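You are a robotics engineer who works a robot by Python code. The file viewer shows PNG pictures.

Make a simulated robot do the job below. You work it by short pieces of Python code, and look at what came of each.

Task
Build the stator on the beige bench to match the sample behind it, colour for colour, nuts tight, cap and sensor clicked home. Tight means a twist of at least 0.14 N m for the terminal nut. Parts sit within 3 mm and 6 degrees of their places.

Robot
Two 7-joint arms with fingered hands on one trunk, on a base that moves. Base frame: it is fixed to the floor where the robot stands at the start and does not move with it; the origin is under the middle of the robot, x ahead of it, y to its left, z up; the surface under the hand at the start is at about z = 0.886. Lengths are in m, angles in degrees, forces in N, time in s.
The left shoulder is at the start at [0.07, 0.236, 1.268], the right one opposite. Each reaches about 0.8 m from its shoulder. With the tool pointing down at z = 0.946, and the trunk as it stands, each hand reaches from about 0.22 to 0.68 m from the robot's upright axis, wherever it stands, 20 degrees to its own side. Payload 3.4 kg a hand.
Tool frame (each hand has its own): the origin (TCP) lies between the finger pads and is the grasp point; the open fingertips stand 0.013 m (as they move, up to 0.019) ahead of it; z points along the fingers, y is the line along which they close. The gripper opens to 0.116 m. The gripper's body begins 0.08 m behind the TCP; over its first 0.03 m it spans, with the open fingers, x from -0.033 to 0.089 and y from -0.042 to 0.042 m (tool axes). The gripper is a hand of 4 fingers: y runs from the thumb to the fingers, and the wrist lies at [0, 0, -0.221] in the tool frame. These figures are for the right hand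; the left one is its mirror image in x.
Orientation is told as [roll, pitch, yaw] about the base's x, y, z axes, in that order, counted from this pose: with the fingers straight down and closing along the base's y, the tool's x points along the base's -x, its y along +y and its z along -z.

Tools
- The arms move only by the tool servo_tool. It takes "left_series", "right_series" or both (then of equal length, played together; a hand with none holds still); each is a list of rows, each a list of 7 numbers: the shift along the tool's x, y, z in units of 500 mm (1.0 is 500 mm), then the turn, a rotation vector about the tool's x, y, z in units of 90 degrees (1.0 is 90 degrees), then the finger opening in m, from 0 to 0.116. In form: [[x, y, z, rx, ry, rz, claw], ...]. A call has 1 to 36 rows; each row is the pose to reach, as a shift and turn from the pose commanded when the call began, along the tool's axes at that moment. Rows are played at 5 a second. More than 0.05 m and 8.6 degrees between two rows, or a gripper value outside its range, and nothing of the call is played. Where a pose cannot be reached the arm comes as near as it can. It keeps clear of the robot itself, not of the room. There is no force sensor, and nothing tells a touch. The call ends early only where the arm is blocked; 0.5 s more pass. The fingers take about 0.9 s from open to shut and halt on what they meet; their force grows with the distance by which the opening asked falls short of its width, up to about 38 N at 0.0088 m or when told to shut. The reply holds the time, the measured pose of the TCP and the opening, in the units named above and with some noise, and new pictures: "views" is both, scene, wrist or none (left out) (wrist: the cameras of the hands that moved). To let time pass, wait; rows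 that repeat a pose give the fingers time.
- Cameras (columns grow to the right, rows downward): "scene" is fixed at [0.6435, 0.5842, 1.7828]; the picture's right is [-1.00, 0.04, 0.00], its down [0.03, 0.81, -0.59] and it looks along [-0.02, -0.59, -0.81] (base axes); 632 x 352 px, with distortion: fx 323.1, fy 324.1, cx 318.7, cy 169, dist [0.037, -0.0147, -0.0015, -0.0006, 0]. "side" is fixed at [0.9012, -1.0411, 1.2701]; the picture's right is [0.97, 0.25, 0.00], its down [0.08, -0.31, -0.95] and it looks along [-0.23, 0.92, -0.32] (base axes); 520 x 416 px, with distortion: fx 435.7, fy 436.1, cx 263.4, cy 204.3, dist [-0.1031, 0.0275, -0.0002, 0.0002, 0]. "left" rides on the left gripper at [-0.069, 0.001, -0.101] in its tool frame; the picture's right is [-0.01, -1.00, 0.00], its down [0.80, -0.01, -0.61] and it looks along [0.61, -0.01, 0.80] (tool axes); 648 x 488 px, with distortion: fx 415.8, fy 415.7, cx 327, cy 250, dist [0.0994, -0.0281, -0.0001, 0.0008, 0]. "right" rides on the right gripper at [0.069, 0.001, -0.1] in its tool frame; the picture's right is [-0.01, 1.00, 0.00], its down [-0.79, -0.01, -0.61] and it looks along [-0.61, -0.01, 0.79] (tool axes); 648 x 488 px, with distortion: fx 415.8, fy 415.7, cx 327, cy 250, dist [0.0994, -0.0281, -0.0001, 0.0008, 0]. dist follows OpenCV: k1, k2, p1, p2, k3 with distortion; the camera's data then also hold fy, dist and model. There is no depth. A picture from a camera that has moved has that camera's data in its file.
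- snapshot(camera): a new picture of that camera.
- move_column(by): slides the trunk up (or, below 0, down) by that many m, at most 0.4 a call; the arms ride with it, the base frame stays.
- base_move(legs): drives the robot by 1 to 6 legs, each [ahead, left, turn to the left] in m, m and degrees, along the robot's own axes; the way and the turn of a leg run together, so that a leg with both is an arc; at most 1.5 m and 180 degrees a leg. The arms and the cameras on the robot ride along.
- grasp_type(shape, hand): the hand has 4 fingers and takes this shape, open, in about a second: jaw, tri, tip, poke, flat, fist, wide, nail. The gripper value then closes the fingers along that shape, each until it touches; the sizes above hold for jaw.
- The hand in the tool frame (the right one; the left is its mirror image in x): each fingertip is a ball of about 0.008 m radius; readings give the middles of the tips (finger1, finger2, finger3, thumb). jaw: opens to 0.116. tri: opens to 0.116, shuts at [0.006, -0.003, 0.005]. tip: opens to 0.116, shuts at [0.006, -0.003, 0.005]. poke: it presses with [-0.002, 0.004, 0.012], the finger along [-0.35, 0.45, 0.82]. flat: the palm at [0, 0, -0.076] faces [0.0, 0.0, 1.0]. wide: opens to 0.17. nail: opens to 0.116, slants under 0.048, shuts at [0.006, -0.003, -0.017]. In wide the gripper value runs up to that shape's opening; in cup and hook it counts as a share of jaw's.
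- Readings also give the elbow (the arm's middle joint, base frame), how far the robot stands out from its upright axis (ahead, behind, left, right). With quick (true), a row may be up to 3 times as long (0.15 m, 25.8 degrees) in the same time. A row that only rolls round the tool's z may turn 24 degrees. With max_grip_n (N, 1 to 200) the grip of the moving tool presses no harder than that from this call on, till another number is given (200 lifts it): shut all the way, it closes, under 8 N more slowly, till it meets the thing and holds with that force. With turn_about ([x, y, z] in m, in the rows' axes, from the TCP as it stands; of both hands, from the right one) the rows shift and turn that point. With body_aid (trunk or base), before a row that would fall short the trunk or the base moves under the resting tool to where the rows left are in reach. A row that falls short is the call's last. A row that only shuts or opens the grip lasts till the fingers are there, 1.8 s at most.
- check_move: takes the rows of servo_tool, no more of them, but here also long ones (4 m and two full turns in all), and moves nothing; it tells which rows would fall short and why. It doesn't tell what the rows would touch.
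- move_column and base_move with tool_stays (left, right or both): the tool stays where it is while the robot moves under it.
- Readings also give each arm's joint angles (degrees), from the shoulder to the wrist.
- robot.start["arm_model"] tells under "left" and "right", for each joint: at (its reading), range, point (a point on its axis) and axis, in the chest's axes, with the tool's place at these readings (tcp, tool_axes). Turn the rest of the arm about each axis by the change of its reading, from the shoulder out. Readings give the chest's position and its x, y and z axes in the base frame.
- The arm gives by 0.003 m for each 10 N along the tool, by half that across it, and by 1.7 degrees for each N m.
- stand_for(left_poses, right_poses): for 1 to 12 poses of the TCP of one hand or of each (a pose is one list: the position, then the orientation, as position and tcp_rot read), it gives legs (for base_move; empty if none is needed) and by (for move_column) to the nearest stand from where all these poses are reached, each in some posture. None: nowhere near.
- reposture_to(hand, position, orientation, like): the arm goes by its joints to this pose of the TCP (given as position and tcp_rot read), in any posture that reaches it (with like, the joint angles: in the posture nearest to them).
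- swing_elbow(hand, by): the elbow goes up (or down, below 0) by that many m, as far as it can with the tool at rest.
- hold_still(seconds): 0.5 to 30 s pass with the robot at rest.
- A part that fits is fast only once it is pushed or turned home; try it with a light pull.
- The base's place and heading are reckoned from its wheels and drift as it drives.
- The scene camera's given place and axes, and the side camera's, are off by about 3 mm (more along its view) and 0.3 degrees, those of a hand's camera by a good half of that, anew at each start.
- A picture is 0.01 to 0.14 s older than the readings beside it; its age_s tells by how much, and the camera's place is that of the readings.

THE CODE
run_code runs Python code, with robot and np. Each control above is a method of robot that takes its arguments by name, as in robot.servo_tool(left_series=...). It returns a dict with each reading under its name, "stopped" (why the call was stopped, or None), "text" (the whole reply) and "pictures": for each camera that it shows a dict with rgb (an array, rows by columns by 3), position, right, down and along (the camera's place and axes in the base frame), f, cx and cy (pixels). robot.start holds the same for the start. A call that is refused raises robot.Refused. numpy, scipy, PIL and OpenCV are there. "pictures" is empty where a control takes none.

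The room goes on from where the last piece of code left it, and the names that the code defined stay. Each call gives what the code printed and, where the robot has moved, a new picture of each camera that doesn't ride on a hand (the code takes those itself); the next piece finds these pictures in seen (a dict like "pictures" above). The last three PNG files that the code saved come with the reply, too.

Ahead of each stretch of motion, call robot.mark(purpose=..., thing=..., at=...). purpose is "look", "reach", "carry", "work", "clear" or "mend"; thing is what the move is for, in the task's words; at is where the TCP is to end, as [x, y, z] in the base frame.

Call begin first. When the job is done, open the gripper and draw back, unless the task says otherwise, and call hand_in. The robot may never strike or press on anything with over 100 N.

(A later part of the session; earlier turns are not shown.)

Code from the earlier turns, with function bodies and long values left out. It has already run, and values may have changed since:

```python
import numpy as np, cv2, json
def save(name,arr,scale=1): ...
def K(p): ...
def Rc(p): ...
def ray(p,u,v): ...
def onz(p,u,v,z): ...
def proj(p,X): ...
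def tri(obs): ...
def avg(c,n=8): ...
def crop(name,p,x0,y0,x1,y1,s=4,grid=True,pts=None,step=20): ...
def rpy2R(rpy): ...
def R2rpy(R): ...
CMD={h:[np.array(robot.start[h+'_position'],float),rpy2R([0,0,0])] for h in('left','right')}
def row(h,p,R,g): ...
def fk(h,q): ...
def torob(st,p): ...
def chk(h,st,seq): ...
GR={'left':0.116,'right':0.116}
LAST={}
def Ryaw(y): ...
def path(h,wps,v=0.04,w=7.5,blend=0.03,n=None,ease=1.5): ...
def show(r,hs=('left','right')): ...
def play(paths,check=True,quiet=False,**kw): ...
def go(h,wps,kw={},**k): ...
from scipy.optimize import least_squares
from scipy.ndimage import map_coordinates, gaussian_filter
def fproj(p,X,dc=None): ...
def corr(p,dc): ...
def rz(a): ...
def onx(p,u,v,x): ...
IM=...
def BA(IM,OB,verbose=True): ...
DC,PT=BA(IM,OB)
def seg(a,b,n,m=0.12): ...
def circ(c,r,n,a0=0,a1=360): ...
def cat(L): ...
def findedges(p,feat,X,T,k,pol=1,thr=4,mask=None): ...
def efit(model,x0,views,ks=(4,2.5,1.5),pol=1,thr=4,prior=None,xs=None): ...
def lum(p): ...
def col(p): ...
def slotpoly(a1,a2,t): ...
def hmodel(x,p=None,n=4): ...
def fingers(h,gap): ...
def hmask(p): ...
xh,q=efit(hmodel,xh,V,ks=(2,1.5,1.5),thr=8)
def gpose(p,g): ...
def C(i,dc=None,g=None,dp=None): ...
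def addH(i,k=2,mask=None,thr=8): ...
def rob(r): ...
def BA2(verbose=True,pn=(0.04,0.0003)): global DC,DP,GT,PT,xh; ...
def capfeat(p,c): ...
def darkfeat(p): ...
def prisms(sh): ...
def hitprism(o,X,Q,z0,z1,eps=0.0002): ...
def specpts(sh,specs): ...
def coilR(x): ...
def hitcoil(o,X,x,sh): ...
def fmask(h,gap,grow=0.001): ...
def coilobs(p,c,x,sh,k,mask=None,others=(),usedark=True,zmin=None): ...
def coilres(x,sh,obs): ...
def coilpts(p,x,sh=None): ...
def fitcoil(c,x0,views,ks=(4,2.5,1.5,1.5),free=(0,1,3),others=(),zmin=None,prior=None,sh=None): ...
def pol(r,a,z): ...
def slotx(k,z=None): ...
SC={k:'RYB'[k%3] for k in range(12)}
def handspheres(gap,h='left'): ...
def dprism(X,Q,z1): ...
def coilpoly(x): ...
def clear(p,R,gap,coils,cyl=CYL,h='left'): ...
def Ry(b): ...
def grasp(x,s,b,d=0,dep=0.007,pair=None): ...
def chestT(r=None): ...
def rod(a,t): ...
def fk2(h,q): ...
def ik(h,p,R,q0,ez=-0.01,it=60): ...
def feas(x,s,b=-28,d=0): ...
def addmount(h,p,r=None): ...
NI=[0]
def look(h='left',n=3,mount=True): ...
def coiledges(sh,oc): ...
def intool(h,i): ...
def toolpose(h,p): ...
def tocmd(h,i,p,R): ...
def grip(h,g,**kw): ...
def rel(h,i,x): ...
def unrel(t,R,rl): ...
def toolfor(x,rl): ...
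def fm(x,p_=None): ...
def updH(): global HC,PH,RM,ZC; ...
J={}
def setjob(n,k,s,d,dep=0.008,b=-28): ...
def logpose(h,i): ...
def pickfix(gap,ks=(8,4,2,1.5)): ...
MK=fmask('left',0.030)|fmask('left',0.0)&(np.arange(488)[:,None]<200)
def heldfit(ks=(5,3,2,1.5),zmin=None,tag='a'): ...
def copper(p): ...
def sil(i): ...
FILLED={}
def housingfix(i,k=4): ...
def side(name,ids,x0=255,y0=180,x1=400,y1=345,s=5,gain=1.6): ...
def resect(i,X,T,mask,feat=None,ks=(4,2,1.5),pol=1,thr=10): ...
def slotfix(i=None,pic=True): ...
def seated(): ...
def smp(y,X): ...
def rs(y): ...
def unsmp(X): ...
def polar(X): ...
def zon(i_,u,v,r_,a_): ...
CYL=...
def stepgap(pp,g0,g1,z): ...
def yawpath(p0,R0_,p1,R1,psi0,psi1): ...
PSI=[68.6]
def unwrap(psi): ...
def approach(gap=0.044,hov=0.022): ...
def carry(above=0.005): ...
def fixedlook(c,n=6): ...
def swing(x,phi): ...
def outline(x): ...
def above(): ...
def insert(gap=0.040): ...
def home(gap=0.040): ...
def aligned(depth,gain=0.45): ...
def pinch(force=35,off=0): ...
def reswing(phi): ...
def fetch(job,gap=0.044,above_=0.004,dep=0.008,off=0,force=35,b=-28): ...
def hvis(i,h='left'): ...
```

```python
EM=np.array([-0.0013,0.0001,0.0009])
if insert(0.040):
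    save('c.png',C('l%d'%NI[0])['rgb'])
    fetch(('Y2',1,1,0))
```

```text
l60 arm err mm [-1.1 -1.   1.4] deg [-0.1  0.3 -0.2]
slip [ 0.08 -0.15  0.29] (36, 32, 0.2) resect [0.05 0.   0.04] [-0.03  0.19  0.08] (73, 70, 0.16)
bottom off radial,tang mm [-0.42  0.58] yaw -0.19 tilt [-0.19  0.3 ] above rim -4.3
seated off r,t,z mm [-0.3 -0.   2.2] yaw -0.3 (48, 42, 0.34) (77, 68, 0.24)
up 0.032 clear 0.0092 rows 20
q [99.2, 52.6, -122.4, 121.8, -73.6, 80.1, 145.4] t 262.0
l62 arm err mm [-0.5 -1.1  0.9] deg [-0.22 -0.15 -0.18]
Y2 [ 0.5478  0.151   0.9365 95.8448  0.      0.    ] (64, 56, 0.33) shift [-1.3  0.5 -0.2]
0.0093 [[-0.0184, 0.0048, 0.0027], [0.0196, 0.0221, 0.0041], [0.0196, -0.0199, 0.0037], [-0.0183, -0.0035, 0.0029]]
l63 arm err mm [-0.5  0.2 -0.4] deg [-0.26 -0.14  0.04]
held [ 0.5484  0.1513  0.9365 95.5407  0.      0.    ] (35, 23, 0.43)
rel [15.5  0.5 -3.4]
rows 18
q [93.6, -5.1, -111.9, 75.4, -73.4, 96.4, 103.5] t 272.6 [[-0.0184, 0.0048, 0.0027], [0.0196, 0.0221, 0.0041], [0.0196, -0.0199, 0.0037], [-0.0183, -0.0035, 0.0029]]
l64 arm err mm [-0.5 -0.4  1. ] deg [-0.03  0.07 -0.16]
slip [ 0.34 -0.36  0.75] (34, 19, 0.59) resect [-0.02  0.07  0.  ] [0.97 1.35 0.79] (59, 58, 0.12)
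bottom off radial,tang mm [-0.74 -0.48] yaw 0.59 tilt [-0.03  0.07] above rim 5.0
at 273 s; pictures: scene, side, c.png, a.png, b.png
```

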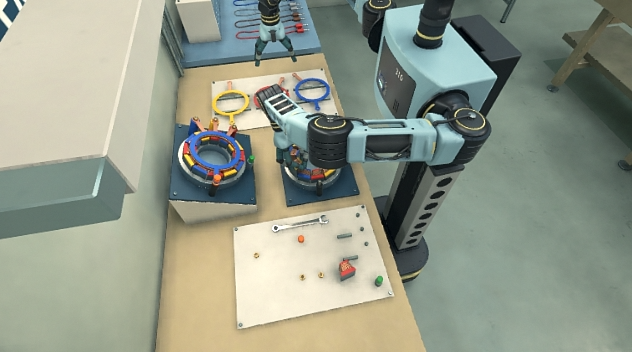

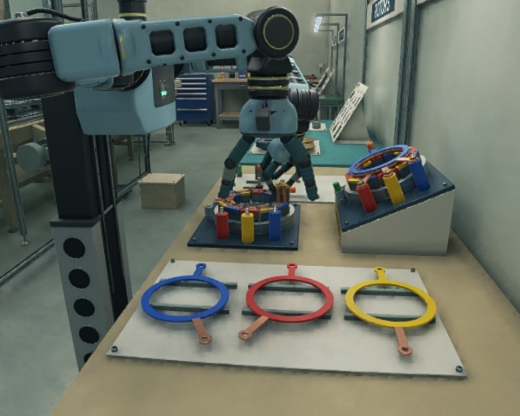

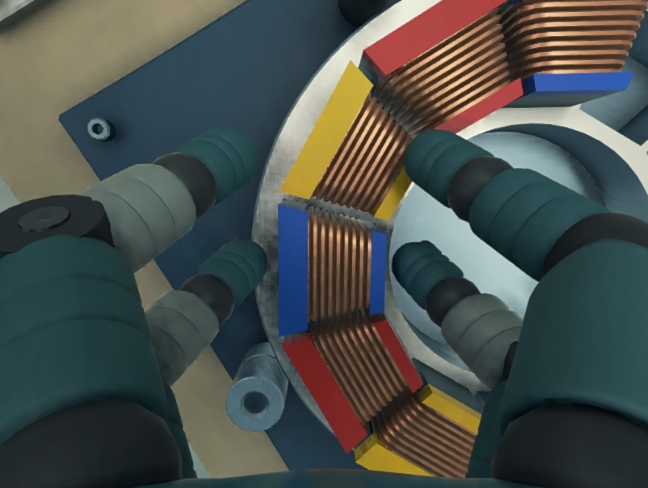

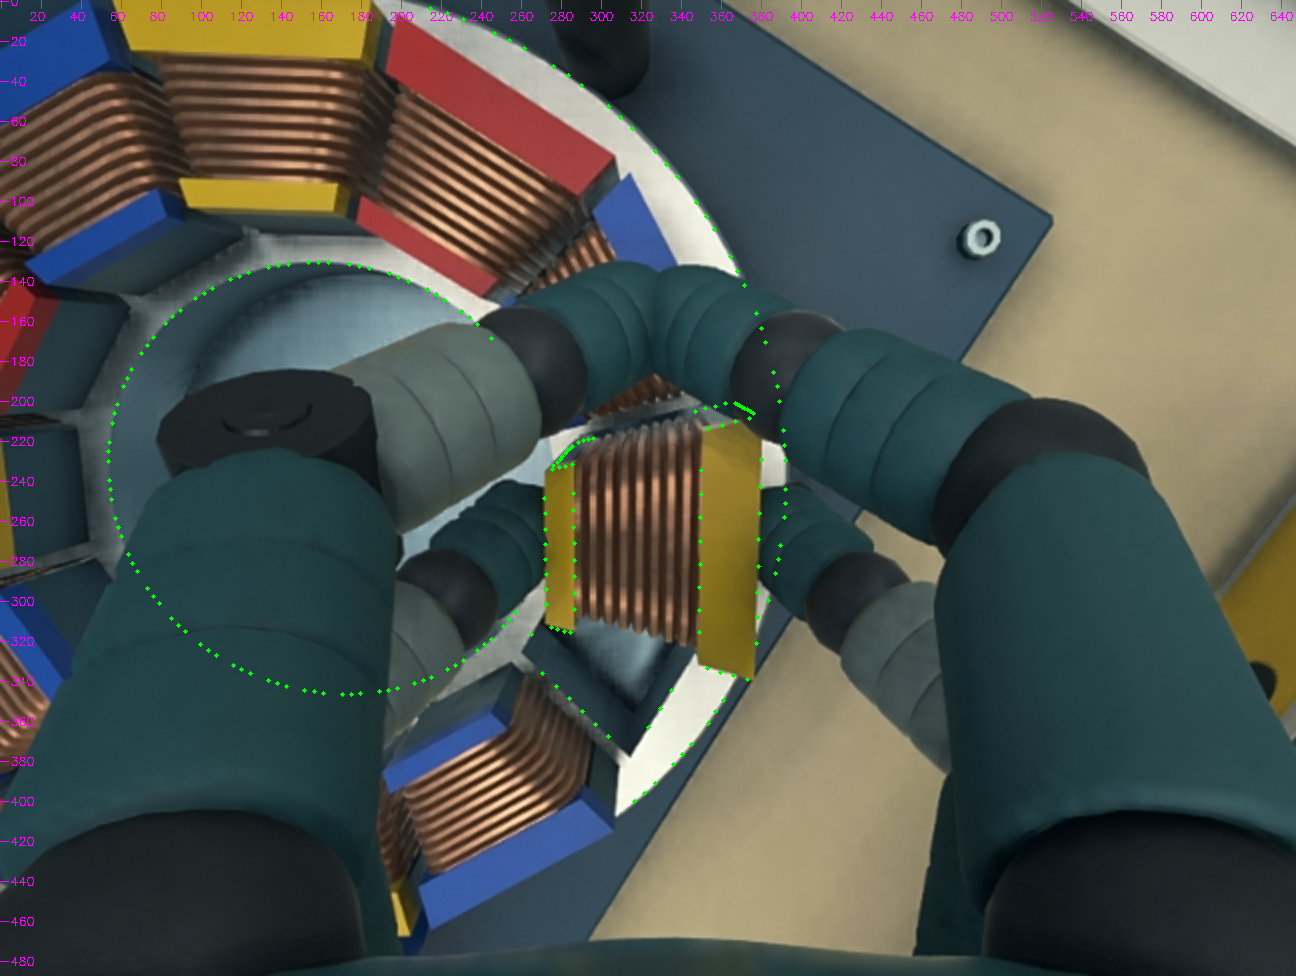

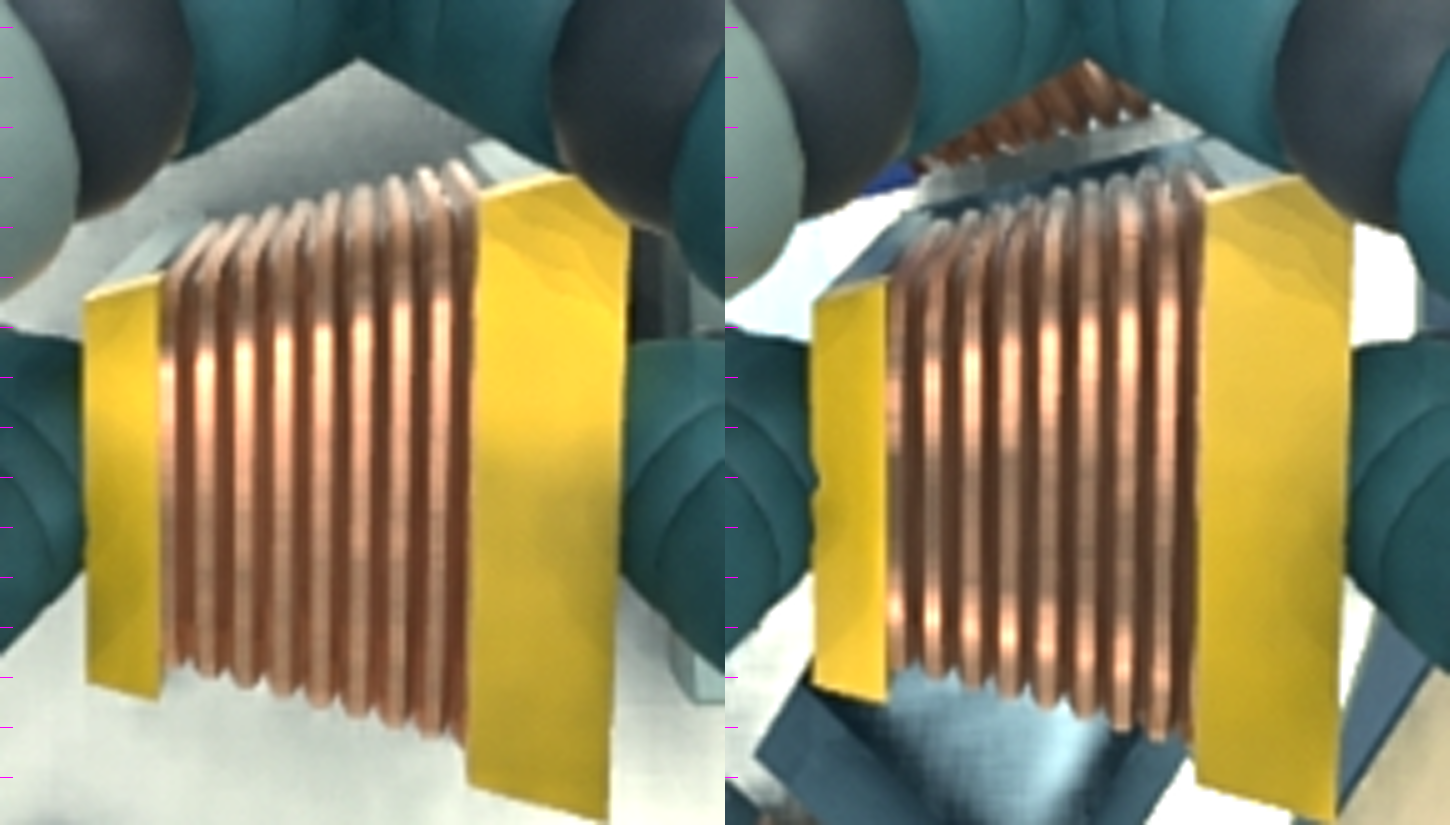

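```python
EM=np.array([-0.0004,-0.0005,0.0009])
t,R=toolpose('left',IM[J['i']][1]);xp=unrel(t,R,J['RL']);J['x'][:3]=(J['x'][:3]+xp[:3])/2;J['x'][3]=xp[3]+((J['x'][3]-xp[3]+180)%360-180)/2
if insert(0.040):
    save('c.png',C('l%d'%NI[0])['rgb'])
    fetch(('R3',0,1,0))
```

```text
l65 arm err mm [-0.7 -0.5  0.9] deg [-0.15  0.21  0.02]
slip [ 0.28 -0.27  0.67] (35, 20, 0.67) resect [ 0.02 -0.   -0.01] [-0.25  0.65  0.12] (60, 60, 0.11)
bottom off radial,tang mm [-0.36 -0.07] yaw 0.4 tilt [-0.14  0.17] above rim -4.5
seated off r,t,z mm [-0.3  0.2  0.1] yaw -0.4 (47, 44, 0.25) (86, 82, 0.18)
up 0.032 clear 0.0068 rows 14
q [102.5, 72.3, -125.1, 108.2, -73.9, 87.3, 131.2] t 284.0
l67 arm err mm [-0.1  1.3 -0.6] deg [-0.18  0.19 -0.3 ]
R3 [  0.558    0.2897   0.9365 112.3062   0.       0.    ] (65, 64, 0.22) shift [-1.4  0.3 -0.7]
0.0103 [[-0.0187, 0.0043, 0.0041], [0.0188, 0.0204, 0.004], [0.0189, -0.0218, 0.0039], [-0.0188, -0.0038, 0.0024]]
l68 arm err mm [-0.2 -0.7  0.1] deg [-0.25  0.32 -0.11]
held [  0.5587   0.2901   0.9365 112.6038   0.       0.    ] (38, 30, 0.31)
rel [16.5 -1.3 -2.8]
rows 24
q [92.8, -13.4, -111.5, 73.4, -85.2, 97.6, 80.8] t 295.8 [[-0.0187, 0.0043, 0.0041], [0.0188, 0.0204, 0.004], [0.0195, -0.0211, 0.004], [-0.0188, -0.0038, 0.0024]]
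l69 arm err mm [-1.2 -1.8  0.9] deg [ 0.02 -0.1  -0.18]
slip [ 0.14 -0.24 -0.1 ] (38, 26, 0.34) resect [ 0.03  0.07 -0.  ] [ 1.39  0.31 -0.56] (46, 45, 0.13)
bottom off radial,tang mm [-1.27 -1.85] yaw -0.28 tilt [ 0.02 -0.1 ] above rim 4.9
at 296 s; pictures: scene, side, c.png, a.png, b.png
```

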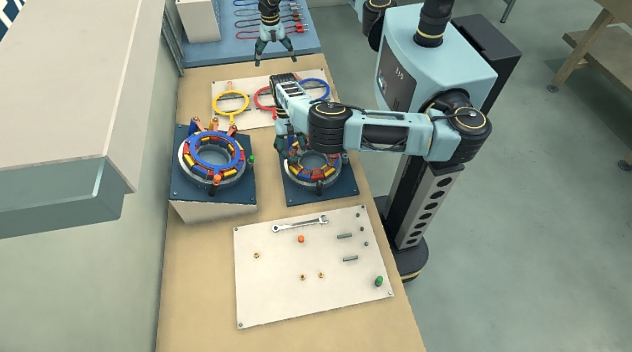

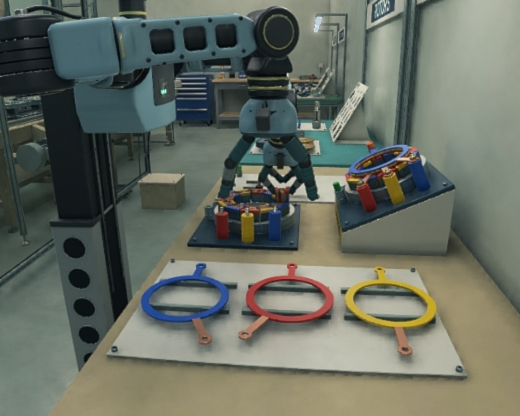

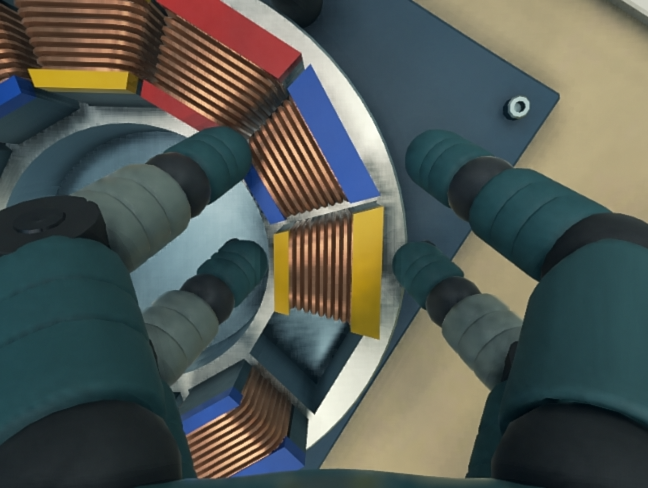

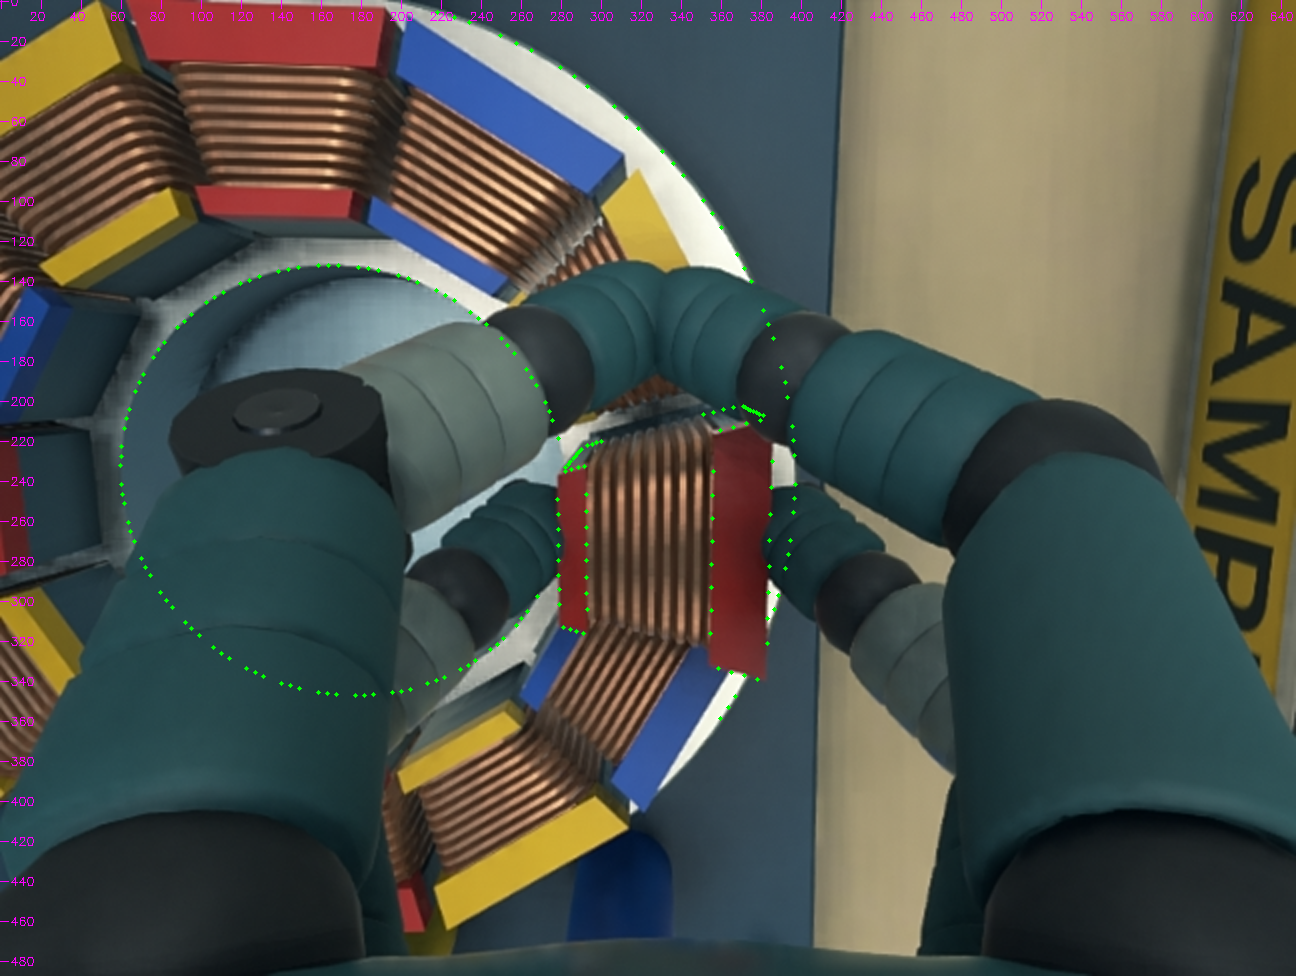

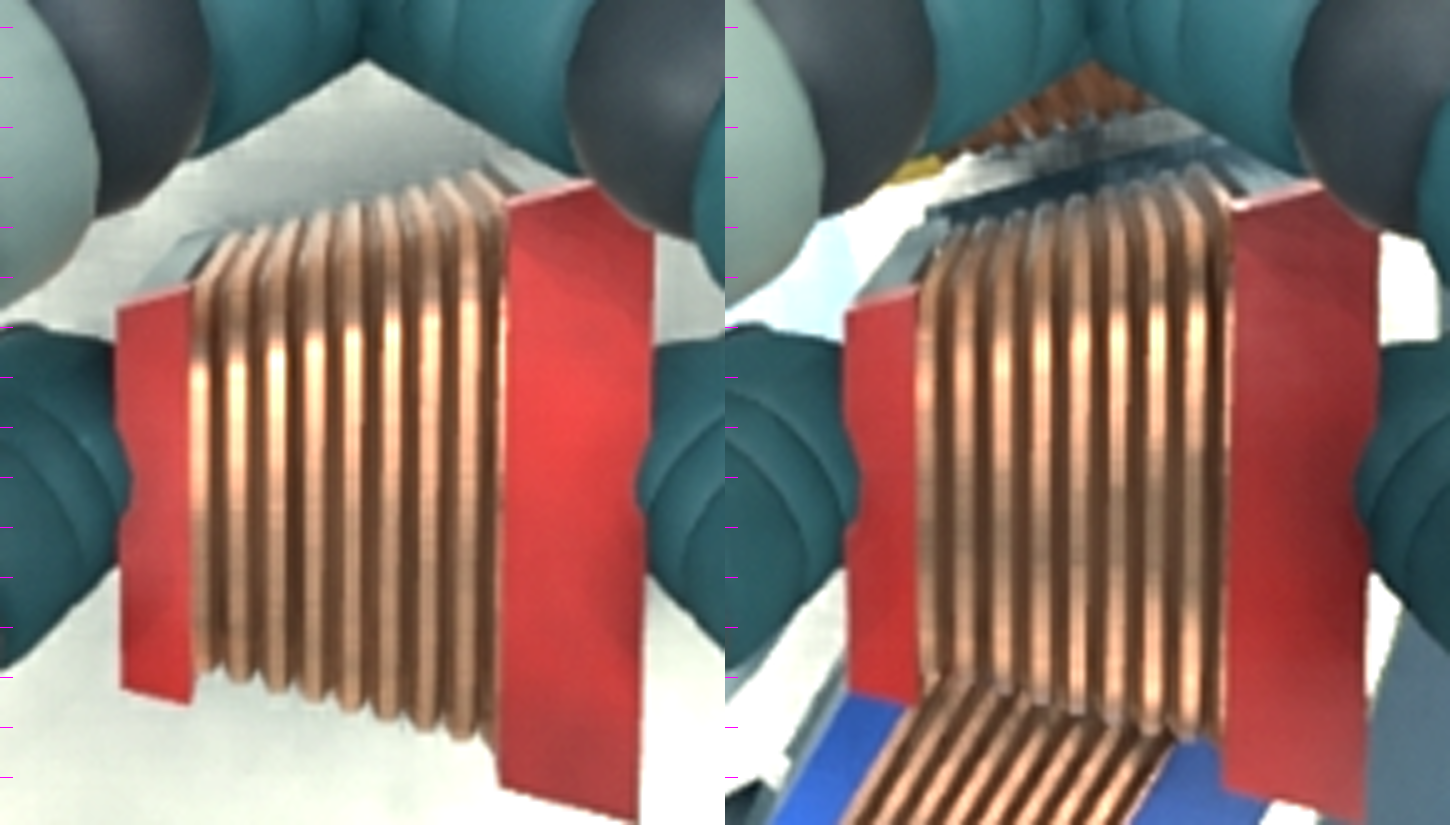

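```python
EM=np.array([-0.0006,-0.0009,0.0009]);reswing(-0.4)
print(insert(0.040))
print(LAST['text'])
```

```text
bottom off [-1.26 -1.54] (38, 28, 0.34)
l70 arm err mm [-0.4 -1.5 -0.4] deg [-0.04  0.17 -0.36]
slip [ 0.    0.   -0.04] (38, 27, 0.29) resect [-0.01  0.04 -0.02] [ 1.    1.04 -0.91] (42, 42, 0.11)
bottom off radial,tang mm [ 0.09 -0.32] yaw -0.31 tilt [-0.05  0.22] above rim -5.8
seated off r,t,z mm [0.1 0.5 0.4] yaw 0.1 (48, 45, 0.23) (62, 59, 0.2)
True
clock: 303.2
left_position: [0.7007, -0.0527, 0.9525]
left_tcp_rot: [-0.1, -28.1, 98.6]
left_finger_gap: 0.0394
left_shape: tip
left_fingertips: [[-0.0192, 0.0274, 0.005], [0.0192, 0.0288, 0.0047], [0.0197, -0.0289, 0.0047], [-0.0186, -0.0276, 0.0046]]
left_joint angles: [89.8, -13.8, -114.0, 71.6, -87.1, 94.8, 81.0]
left_elbow: [0.5987, 0.1059, 1.26]
right_position: [0.7557, -0.427, 1.0815]
right_tcp_rot: [-0.2, 0.1, 99.1]
right_finger_gap: 0.1159
right_shape: jaw
right_fingertips: [[0.0192, 0.0665, 0.0058], [-0.0194, 0.0662, 0.0048], [-0.0189, -0.0659, 0.005], [0.0189, -0.0662, 0.0046]]
right_joint angles: [85.5, 93.3, -80.1, 119.1, -87.5, 94.5, 29.1]
right_elbow: [0.495, -0.5885, 1.2796]
left joints allow a turn about the tool's z of: [250.0, -90.0]
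trunk travel left (down, up): [-0.779, 0.161]
robot x, y, heading: [0.3043, -0.1067, 12.3]
stands out: [0.459, 0.263, 0.297, 0.575]
chest position: [0.3085, -0.1095, 1.2755]
chest axes: [[0.977, 0.2131, -0.0023], [-0.2131, 0.977, 0.0021], [0.0027, -0.0015, 1.0]]
at 303 s; pictures: scene, side, a.png
```

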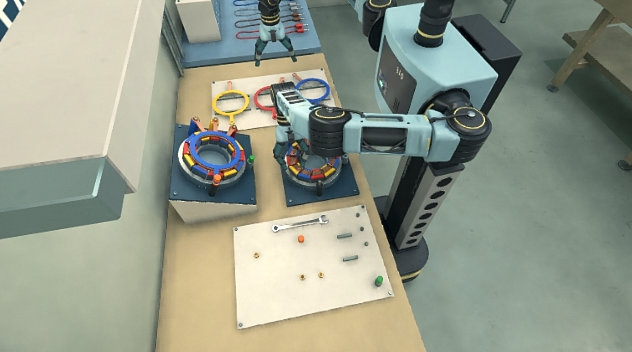

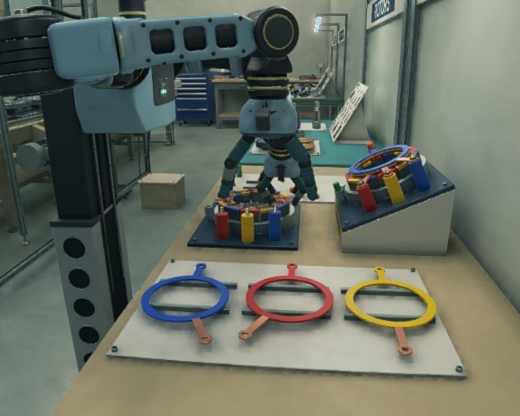

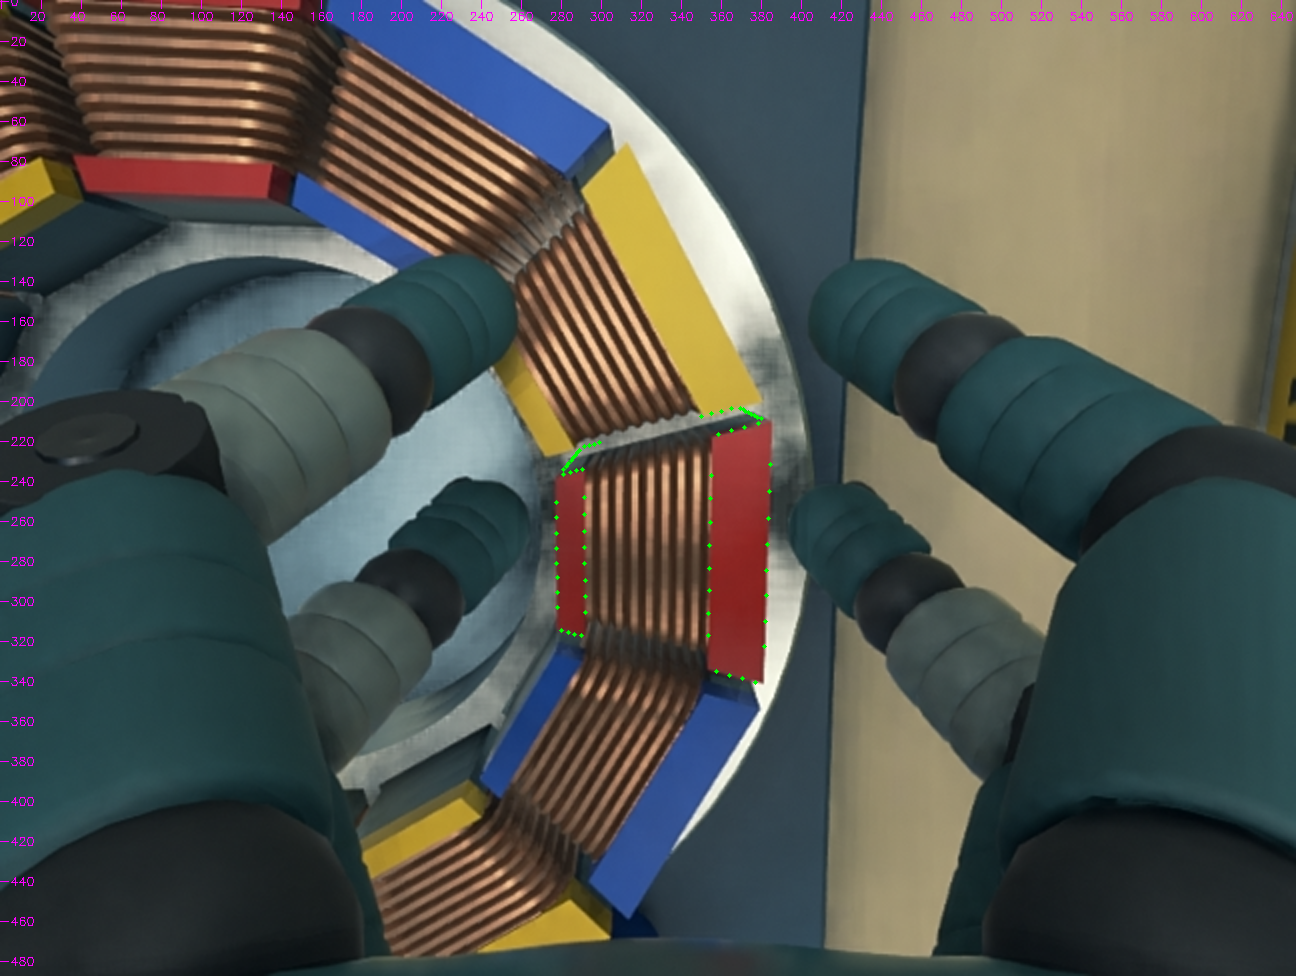

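```python
for k_,ids in((2,['l49','l54','l59','l64','l69','l71']),(3,['l51','l54','l59','l64','l69']),(4,['l54','l56','l64','l69']),(11,['l24','l29','l34','l64','l69','l71']),(10,['l24','l29','l34','l69']),(8,['l54','l59','l56']),(5,['l64','l69','l61'])):
    x,q=fitcoil(SC[k_],FILLED[k_],[(C(i_),MK|fmask('left',0.04),False) for i_ in ids],ks=(3,2,1.5),free=(0,1,2,3),others=[FILLED[j] for j in FILLED if j!=k_]);print(k_,SC[k_],x[2].round(4),q)
LA={'R':-118,'Y':-90,'B':-62}
RS=np.array([0.0715,0.0585,0.0085,0.0042,0.0052,0.004,0.114,0.124,0.0095,0.0042])  # Ro,Ri,eye outer,eye hole,tab half width,thickness,eye r,lug r,lug outer,lug hole
def ringpts(x,c,oc,rs=None,part='col'):
    """x=(cx,cy,ztop,yaw,rx,ry); silhouette edges of the ring as seen from oc"""
    Ro,Ri,eo,eh,w,th,re,rl,lo,lh=RS if rs is None else rs;R=coilR(x);o=(oc-x[:3])@R;L=[]
    def arc(cx,r,n,a0,a1,sg):
        X,T=circ(cx,r,n,a0,a1);T=T*sg;return X,T
    if part=='col':
        a=LA[c]%360
        L+=[arc([0,0,0],Ro,36,97,a-7,1),arc([0,0,0],Ro,36,a+7,360+83,1),arc([0,0,0],Ri,60,0,360,-1),arc([0,re,0],eo,14,-35,215,1),arc([0,re,0],eh,12,0,360,-1)]
        L+=[seg([w,Ro+.003,0],[w,re-eo-.002,0],6,0),seg([-w,re-eo-.002,0],[-w,Ro+.003,0],6,0)]
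    else:
        a=LA[c];M=rz(a);L=[arc([rl,0,0],lo,14,-135,135,1),arc([rl,0,0],lh,12,0,360,-1),seg([Ro+.003,-w-.0005,0],[rl-lo-.002,-w-.0005,0],8,0),seg([rl-lo-.002,w+.0005,0],[Ro+.003,w+.0005,0],8,0)]
        L=[(X@M.T,T@M.T) for X,T in L]
    X,T=cat(L);N=np.stack([T[:,1],-T[:,0],0*T[:,0]],1);f=((o-X)*N).sum(1)>0;X=X.copy();X[f,2]-=th
    return X@R.T+x[:3],T@R.T
def lugfeat(p):
    im=gaussian_filter(p['rgb'].astype(float),(0.4,0.4,0));return np.clip((im[...,0]-im[...,1])/(im[...,0]+20),0.05,0.2)*600
def fitring(c,x0,views,free=(0,1,3),ks=(4,2.5,1.5,1.5),shape=(),prior=None):
    x=np.array(x0,float);rs=RS.copy();free=list(free);shape=list(shape)
    for k in ks:
        ob=[]
        for p,m in views:
            for part,f in(('col',capfeat(p,c)),('lug',lugfeat(p))):
                X,T=ringpts(x,c,p['position'],rs,part);Y=(X-p['position'])@Rc(p).T
                idx,q,nn=findedges(p,f,X,T,k if p['f']>400 else min(k,2),1,18,m);idx=idx[np.abs(Y[idx,:2]/Y[idx,2:]).max(1)<0.95];ob.append((p,part,idx,q[idx],nn[idx]))
        def mk(y): a=x.copy();a[free]=y[:len(free)];b=rs.copy();b[shape]=y[len(free):];return a,b
        def raw(y):
            a,b=mk(y);return np.concatenate([((fproj(p,ringpts(a,c,p['position'],b,part)[0][i])-q)*nn).sum(1) for p,part,i,q,nn in ob if len(i)])
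        def res(y):
            r=rob(raw(y)/0.4);return r if prior is None else np.concatenate([r,(y[:len(free)]-np.array(x0)[free])/np.array(prior)[free]])
        s=least_squares(res,np.concatenate([x[free],rs[shape]]),x_scale=np.concatenate([np.array([.001,.001,.001,.5,.01,.01])[free],[.001]*len(shape)]));r=raw(s.x);x,rs=mk(s.x)
    return x,(len(r),int((np.abs(r)<0.7).sum()),round(float(np.median(np.abs(r))),2)),rs
RG={};mR=fmask('right',0.116,0.002)
for c in 'RYB':
    e,l=PT['eye'+c],PT['lug'+c];el=np.array([0,.114,0]);ll=rz(LA[c])@[.124,0,0]
    a=np.degrees(np.arctan2(*(e-l)[[1,0]])-np.arctan2(*(el-ll)[[1,0]]));cen=(e+l)/2-rz(a)@(el+ll)/2
    x,q,rs=fitring(c,[cen[0],cen[1],0.8995,a,0,0],[(C('R2'),mR),(C('D'),None),(C('S'),None),(C('R0'),mR)],free=(0,1,2,3),shape=range(10));RG[c]=x;print(c,x.round(4),q,rs.round(4))
    if c=='R': rsR=rs
crop('a.png',C('R2'),0,0,648,260,2,pts=np.concatenate([fproj(C('R2'),ringpts(RG[c],c,C('R2')['position'],rsR)[0]) for c in 'RYB']))
crop('b.png',C('D'),130,255,450,365,5,pts=np.concatenate([fproj(C('D'),ringpts(RG[c],c,C('D')['position'],rsR,pt_)[0]) for c in 'RYB' for pt_ in('col','lug')]))
```

```text
2 B 0.9468 (156, 121, 0.35)
3 R 0.9467 (162, 118, 0.49)
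4 Y 0.9462 (122, 85, 0.47)
11 B 0.9465 (174, 121, 0.39)
10 Y 0.9471 (116, 62, 0.68)
8 B 0.9502 (32, 23, 0.37)
5 B 0.948 (41, 35, 0.33)
R [ 0.791  -0.4271  0.8992  8.5784  0.      0.    ] (574, 526, 0.29) [0.0719 0.0589 0.0096 0.0043 0.006  0.0024 0.1122 0.1236 0.0096 0.0038]
Y [ 0.9519 -0.4049  0.8993  8.3647  0.      0.    ] (537, 428, 0.35) [ 0.0713  0.0584  0.0088  0.0037  0.0062  0.0028  0.1118  0.1232  0.0097 -0.0097]
B [ 0.6242 -0.4678  0.8994  8.7193  0.      0.    ] (529, 485, 0.25) [0.0713 0.0582 0.0096 0.0044 0.006  0.0033 0.1115 0.1237 0.0095 0.0044]
at 303 s; pictures: a.png, b.png
```

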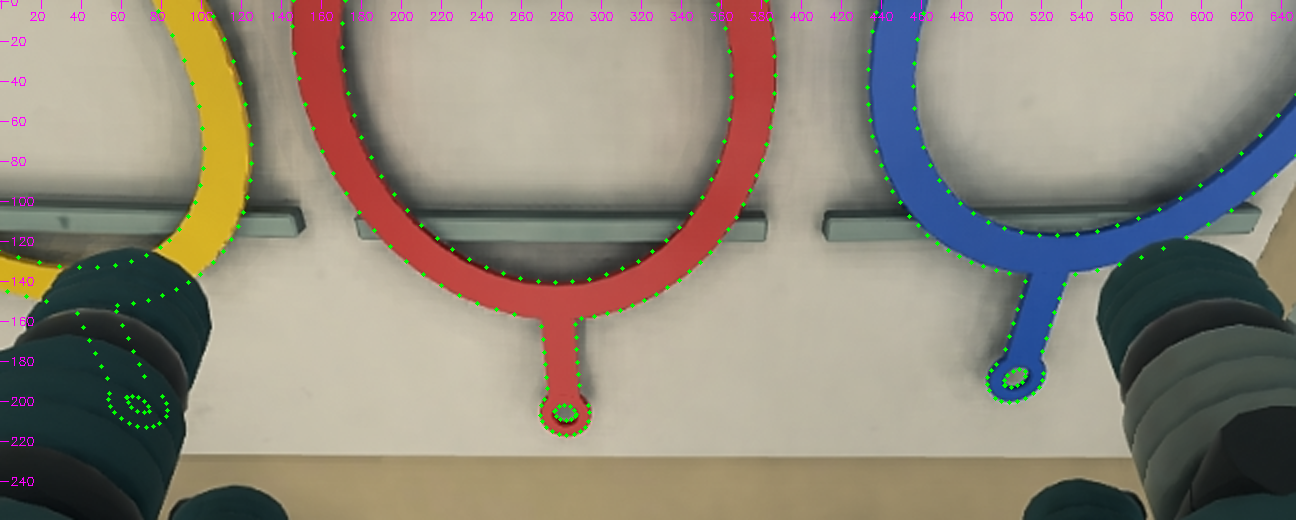

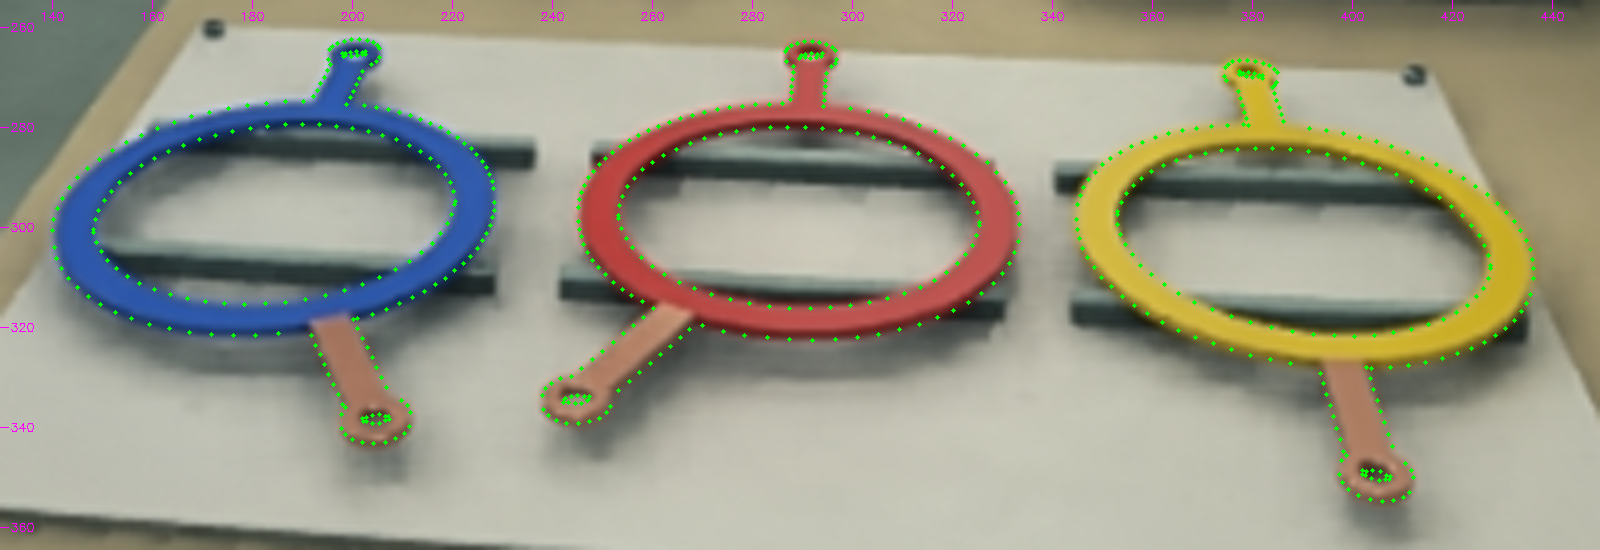

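```python
RS=np.array([0.0712,0.0587,0.0095,0.0044,0.006,0.003,0.112,0.124,0.0095,0.0044])
tip={'pin':[('l39',429.7,87.2),('l41',453,55.5),('l49',244.2,84.2),('l51',216.5,53.5),('l46',502.5,271.8)],
'R':[('l24',441,55.7),('l29',440.7,411.5),('l26',480,12)],
'Y':[('l14',421.5,381.2),('l18',444.5,431.8),('l34',457,59.5),('l36',497.5,27.5)],
'B':[('l3',427,447.5),('l7',432,454),('l29',472.7,65.7),('l31',518,23)],
'sock':[('l24',387.5,369.5),('l26',401,398.5),('l34',295.3,451.7),('l49',356.7,455.8),('l59',269,363),('l61',254.5,402)]}
TP={}
for n_,o in tip.items():
    X,e=tri([(C(i_),u,v) for i_,u,v in o]);TP[n_]=X;print(n_,X.round(4),polar(X),np.round(np.array(e)*1000,2))
def topfit(n_,ids,z,r_,z0free=True):
    f=lambda x,p:circ([x[0],x[1],x[2]],x[3],32)
    x,q=efit(f,[TP[n_][0],TP[n_][1],z,r_],[(C(i_),col(C(i_)),MK) for i_ in ids],ks=(4,2.5,1.5),prior=[.002,.002,.002,.002]);print(n_,x.round(4),polar(x[:3]),q);return x
PTOP={'pin':topfit('pin',['l39','l41','l49','l51'],0.946,0.009),'R':topfit('R',['l24','l29','l26'],0.946,0.013),'Y':topfit('Y',['l14','l18','l34','l36'],0.951,0.013),'B':topfit('B',['l3','l7','l29','l31'],0.956,0.013),'sock':topfit('sock',['l24','l26','l34','l49','l59','l61'],0.923,0.010)}
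crop('a.png',C('l41'),370,20,490,140,8,pts=fproj(C('l41'),cat([circ(PTOP['pin'][:3],PTOP['pin'][3],30),circ(TP['pin'],.0025,16),circ(TP['pin']-[0,0,.003],.0035,16),circ(PTOP['pin'][:3],.0035,16)])[0]))
crop('b.png',C('l34'),385,15,505,135,8,pts=fproj(C('l34'),cat([circ(PTOP['Y'][:3],PTOP['Y'][3],30),circ(TP['Y'],.0025,16),circ(TP['Y']-[0,0,.003],.0035,16),circ(PTOP['Y'][:3],.0035,16)])[0]))
crop('c.png',C('l24'),340,320,440,410,8,pts=fproj(C('l24'),cat([circ(PTOP['sock'][:3],PTOP['sock'][3],30),circ(PTOP['sock'][:3],.004,16)])[0]))
```

```text
pin [0.6185 0.0312 0.97  ] [ 0.1115 89.9835  0.97  ] [0.12 0.31 0.16 0.22 0.57]
R [ 0.5939 -0.1963  0.9601] [   0.1243 -118.0095    0.9601] [0.29 0.05 0.29]
Y [ 0.654  -0.2023  0.9636] [  0.1247 -89.926    0.9636] [0.59 0.28 0.31 0.4 ]
B [ 0.7095 -0.1788  0.9683] [  0.1244 -61.9478   0.9683] [0.32 0.08 0.2  0.18]
sock [ 0.5241 -0.0957  0.9225] [   0.1123 -180.0779    0.9225] [0.16 0.23 0.11 0.29 0.34 0.07]
pin [0.6184 0.0318 0.9477 0.0096] [ 0.1121 90.0123  0.9477] (111, 0.352831294904466)
R [ 0.5941 -0.1963  0.9457  0.013 ] [   0.1243 -117.9417    0.9457] (72, 0.2029236818917024)
Y [ 0.6539 -0.202   0.9496  0.013 ] [  0.1243 -89.9635   0.9496] (110, 0.17801435677917332)
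B [ 0.7095 -0.1788  0.9544  0.0126] [  0.1244 -61.9469   0.9544] (112, 0.33868154717943655)
sock [ 0.524  -0.0959  0.9233  0.011 ] [   0.1124 -179.9896    0.9233] (165, 0.16549047157254507)
at 303 s; pictures: a.png, b.png, c.png
```

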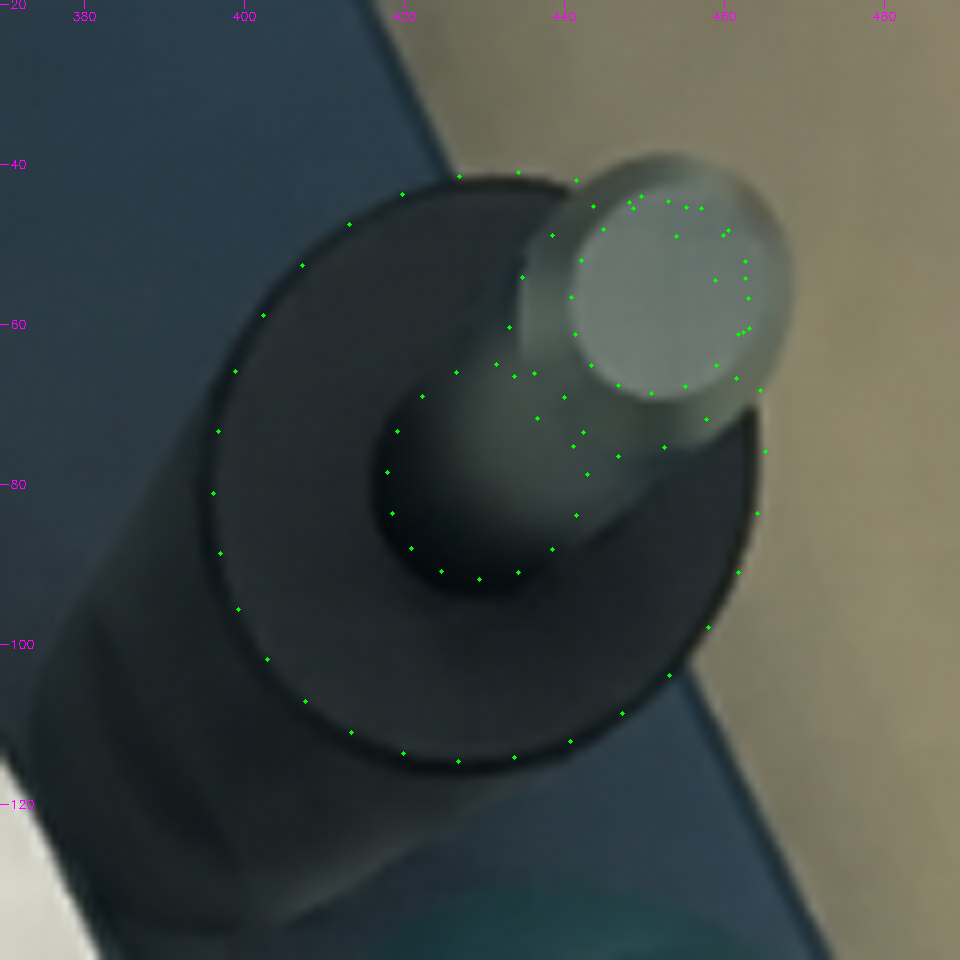

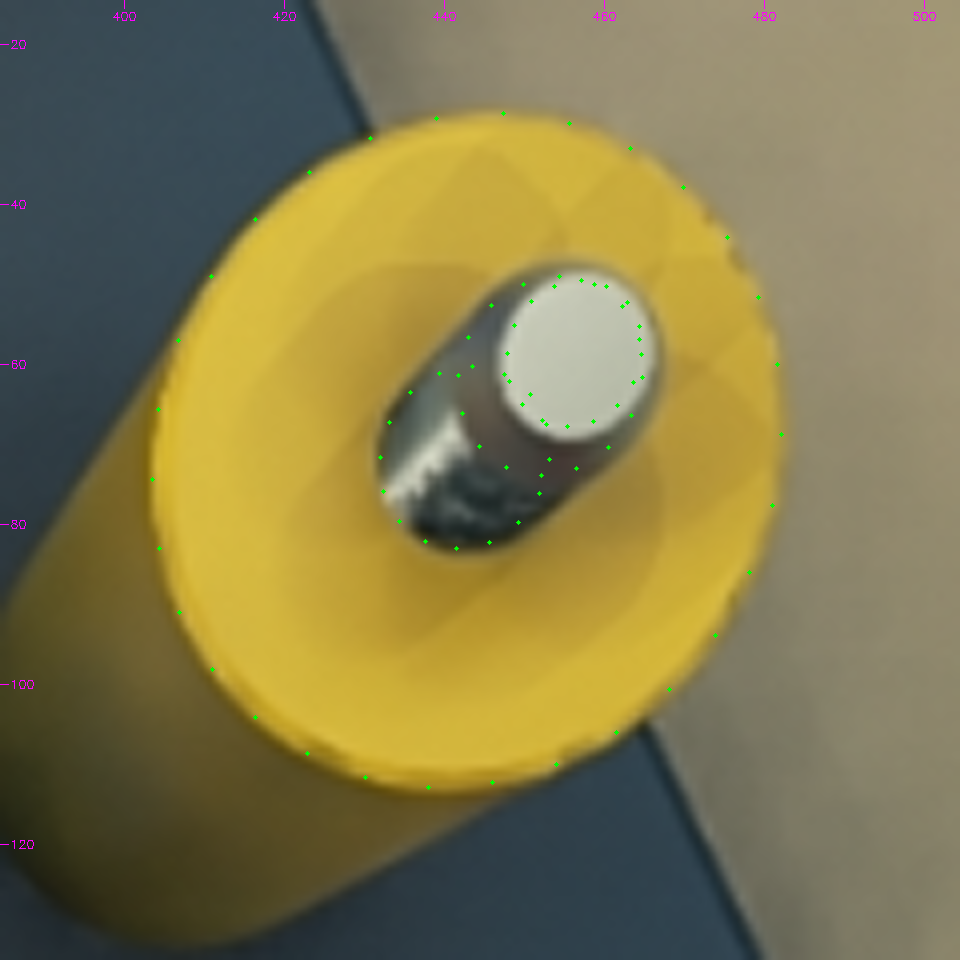

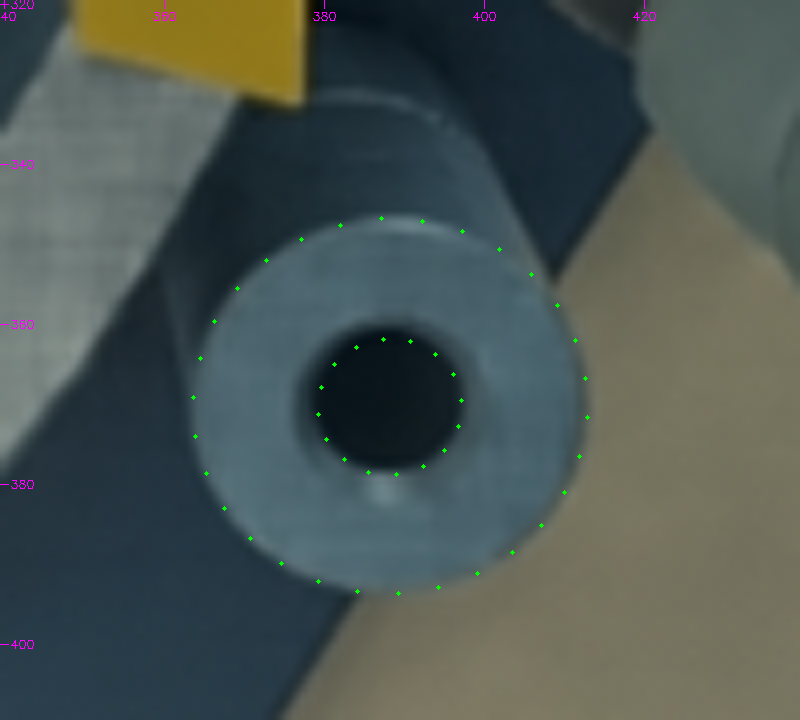

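```python
CYL=[(pol(.1243,-118,0),.013,.946),(pol(.1243,-90,0),.013,.950),(pol(.1243,-62,0),.013,.9545),(pol(.1243,-118,0),.004,.960),(pol(.1243,-90,0),.004,.964),(pol(.1243,-62,0),.004,.9685),(pol(.112,90,0),.0098,.9465),(pol(.112,90,0),.0042,.970),(pol(.1124,180,0),.011,.9233)]
J.clear();J['held']=False
xr=RG['R']
robot.mark(purpose='reach',thing='red ring',at=[xr[0],xr[1],0.895])
r=robot.grasp_type(shape='wide',hand='right');LAST.update(r);print(r['right_finger_gap'],r['right_fingertips'],r['left_finger_gap']);GR['right']=0.147
p0,R0_=CMD['left']
wl=[(p0+[0,0,0.04],R0_,0.04,0.02),((0.66,0.20,1.09),99,0.04)]
wr=[((xr[0],xr[1],0.955),xr[3]+90,0.147),((xr[0],xr[1],0.925),xr[3]+90,0.147,0.015)]
n_=max(len(path('left',wl)),len(path('right',wr)))
r=play({'left':path('left',wl,n=n_),'right':path('right',wr,n=n_)});print(r['right_fingertips']);PSI[0]=99
def wmask(gap,zt_=0.0):
    m=np.zeros((488,648),bool);m[465:]=True;return m
ir=look('right');logpose('right',ir);il=look('left')
x,q,rs=fitring('R',xr,[(C(ir),wmask(0.147))],shape=range(7));print(x.round(4),q,rs.round(4),((x-xr)[[0,1,3]]*[1000,1000,1]).round(2))
crop('a.png',C(ir),0,0,648,488,2,pts=fproj(C(ir),ringpts(x,'R',C(ir)['position'],rs)[0]));crop('b.png',C(il),0,0,648,488,2)
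```

```text
0.1701 [[0.0191, 0.0941, -0.0133], [-0.0191, 0.0938, -0.0125], [-0.0184, -0.0941, -0.0129], [0.0184, -0.0954, -0.014]] 0.0392
t 306.9 stopped None
  left [0.6601, 0.1991, 1.0931] [0.3, 0.3, 98.8] gap 0.0392 q [109.7, 61.7, -104.1, 119.4, -80.2, 88.0, 53.0] | cmd [0.66 0.2  1.09] [ 0.  0. 99.]
  right [0.7935, -0.4282, 0.9252] [-0.3, 0.0, 98.6] gap 0.1472 q [69.6, 82.4, -90.2, 104.5, -98.4, 70.7, 27.3] | cmd [ 0.791  -0.4271  0.925 ] [ 0.   0.  98.6]
[[0.0191, 0.0806, -0.0059], [-0.0186, 0.0812, -0.0049], [-0.0188, -0.0807, -0.0053], [0.0191, -0.0807, -0.0049]]
r72 arm err mm [ 2.4 -1.2  0.1] deg [-0.03 -0.36 -0.02]
[ 0.7901 -0.4275  0.8992  8.6287  0.      0.    ] (142, 134, 0.2) [0.0727 0.0596 0.0098 0.005  0.006  0.003  0.1138 0.124  0.0095 0.0044] [-0.88 -0.36  0.05]
at 307 s; pictures: scene, side, a.png, b.png
```

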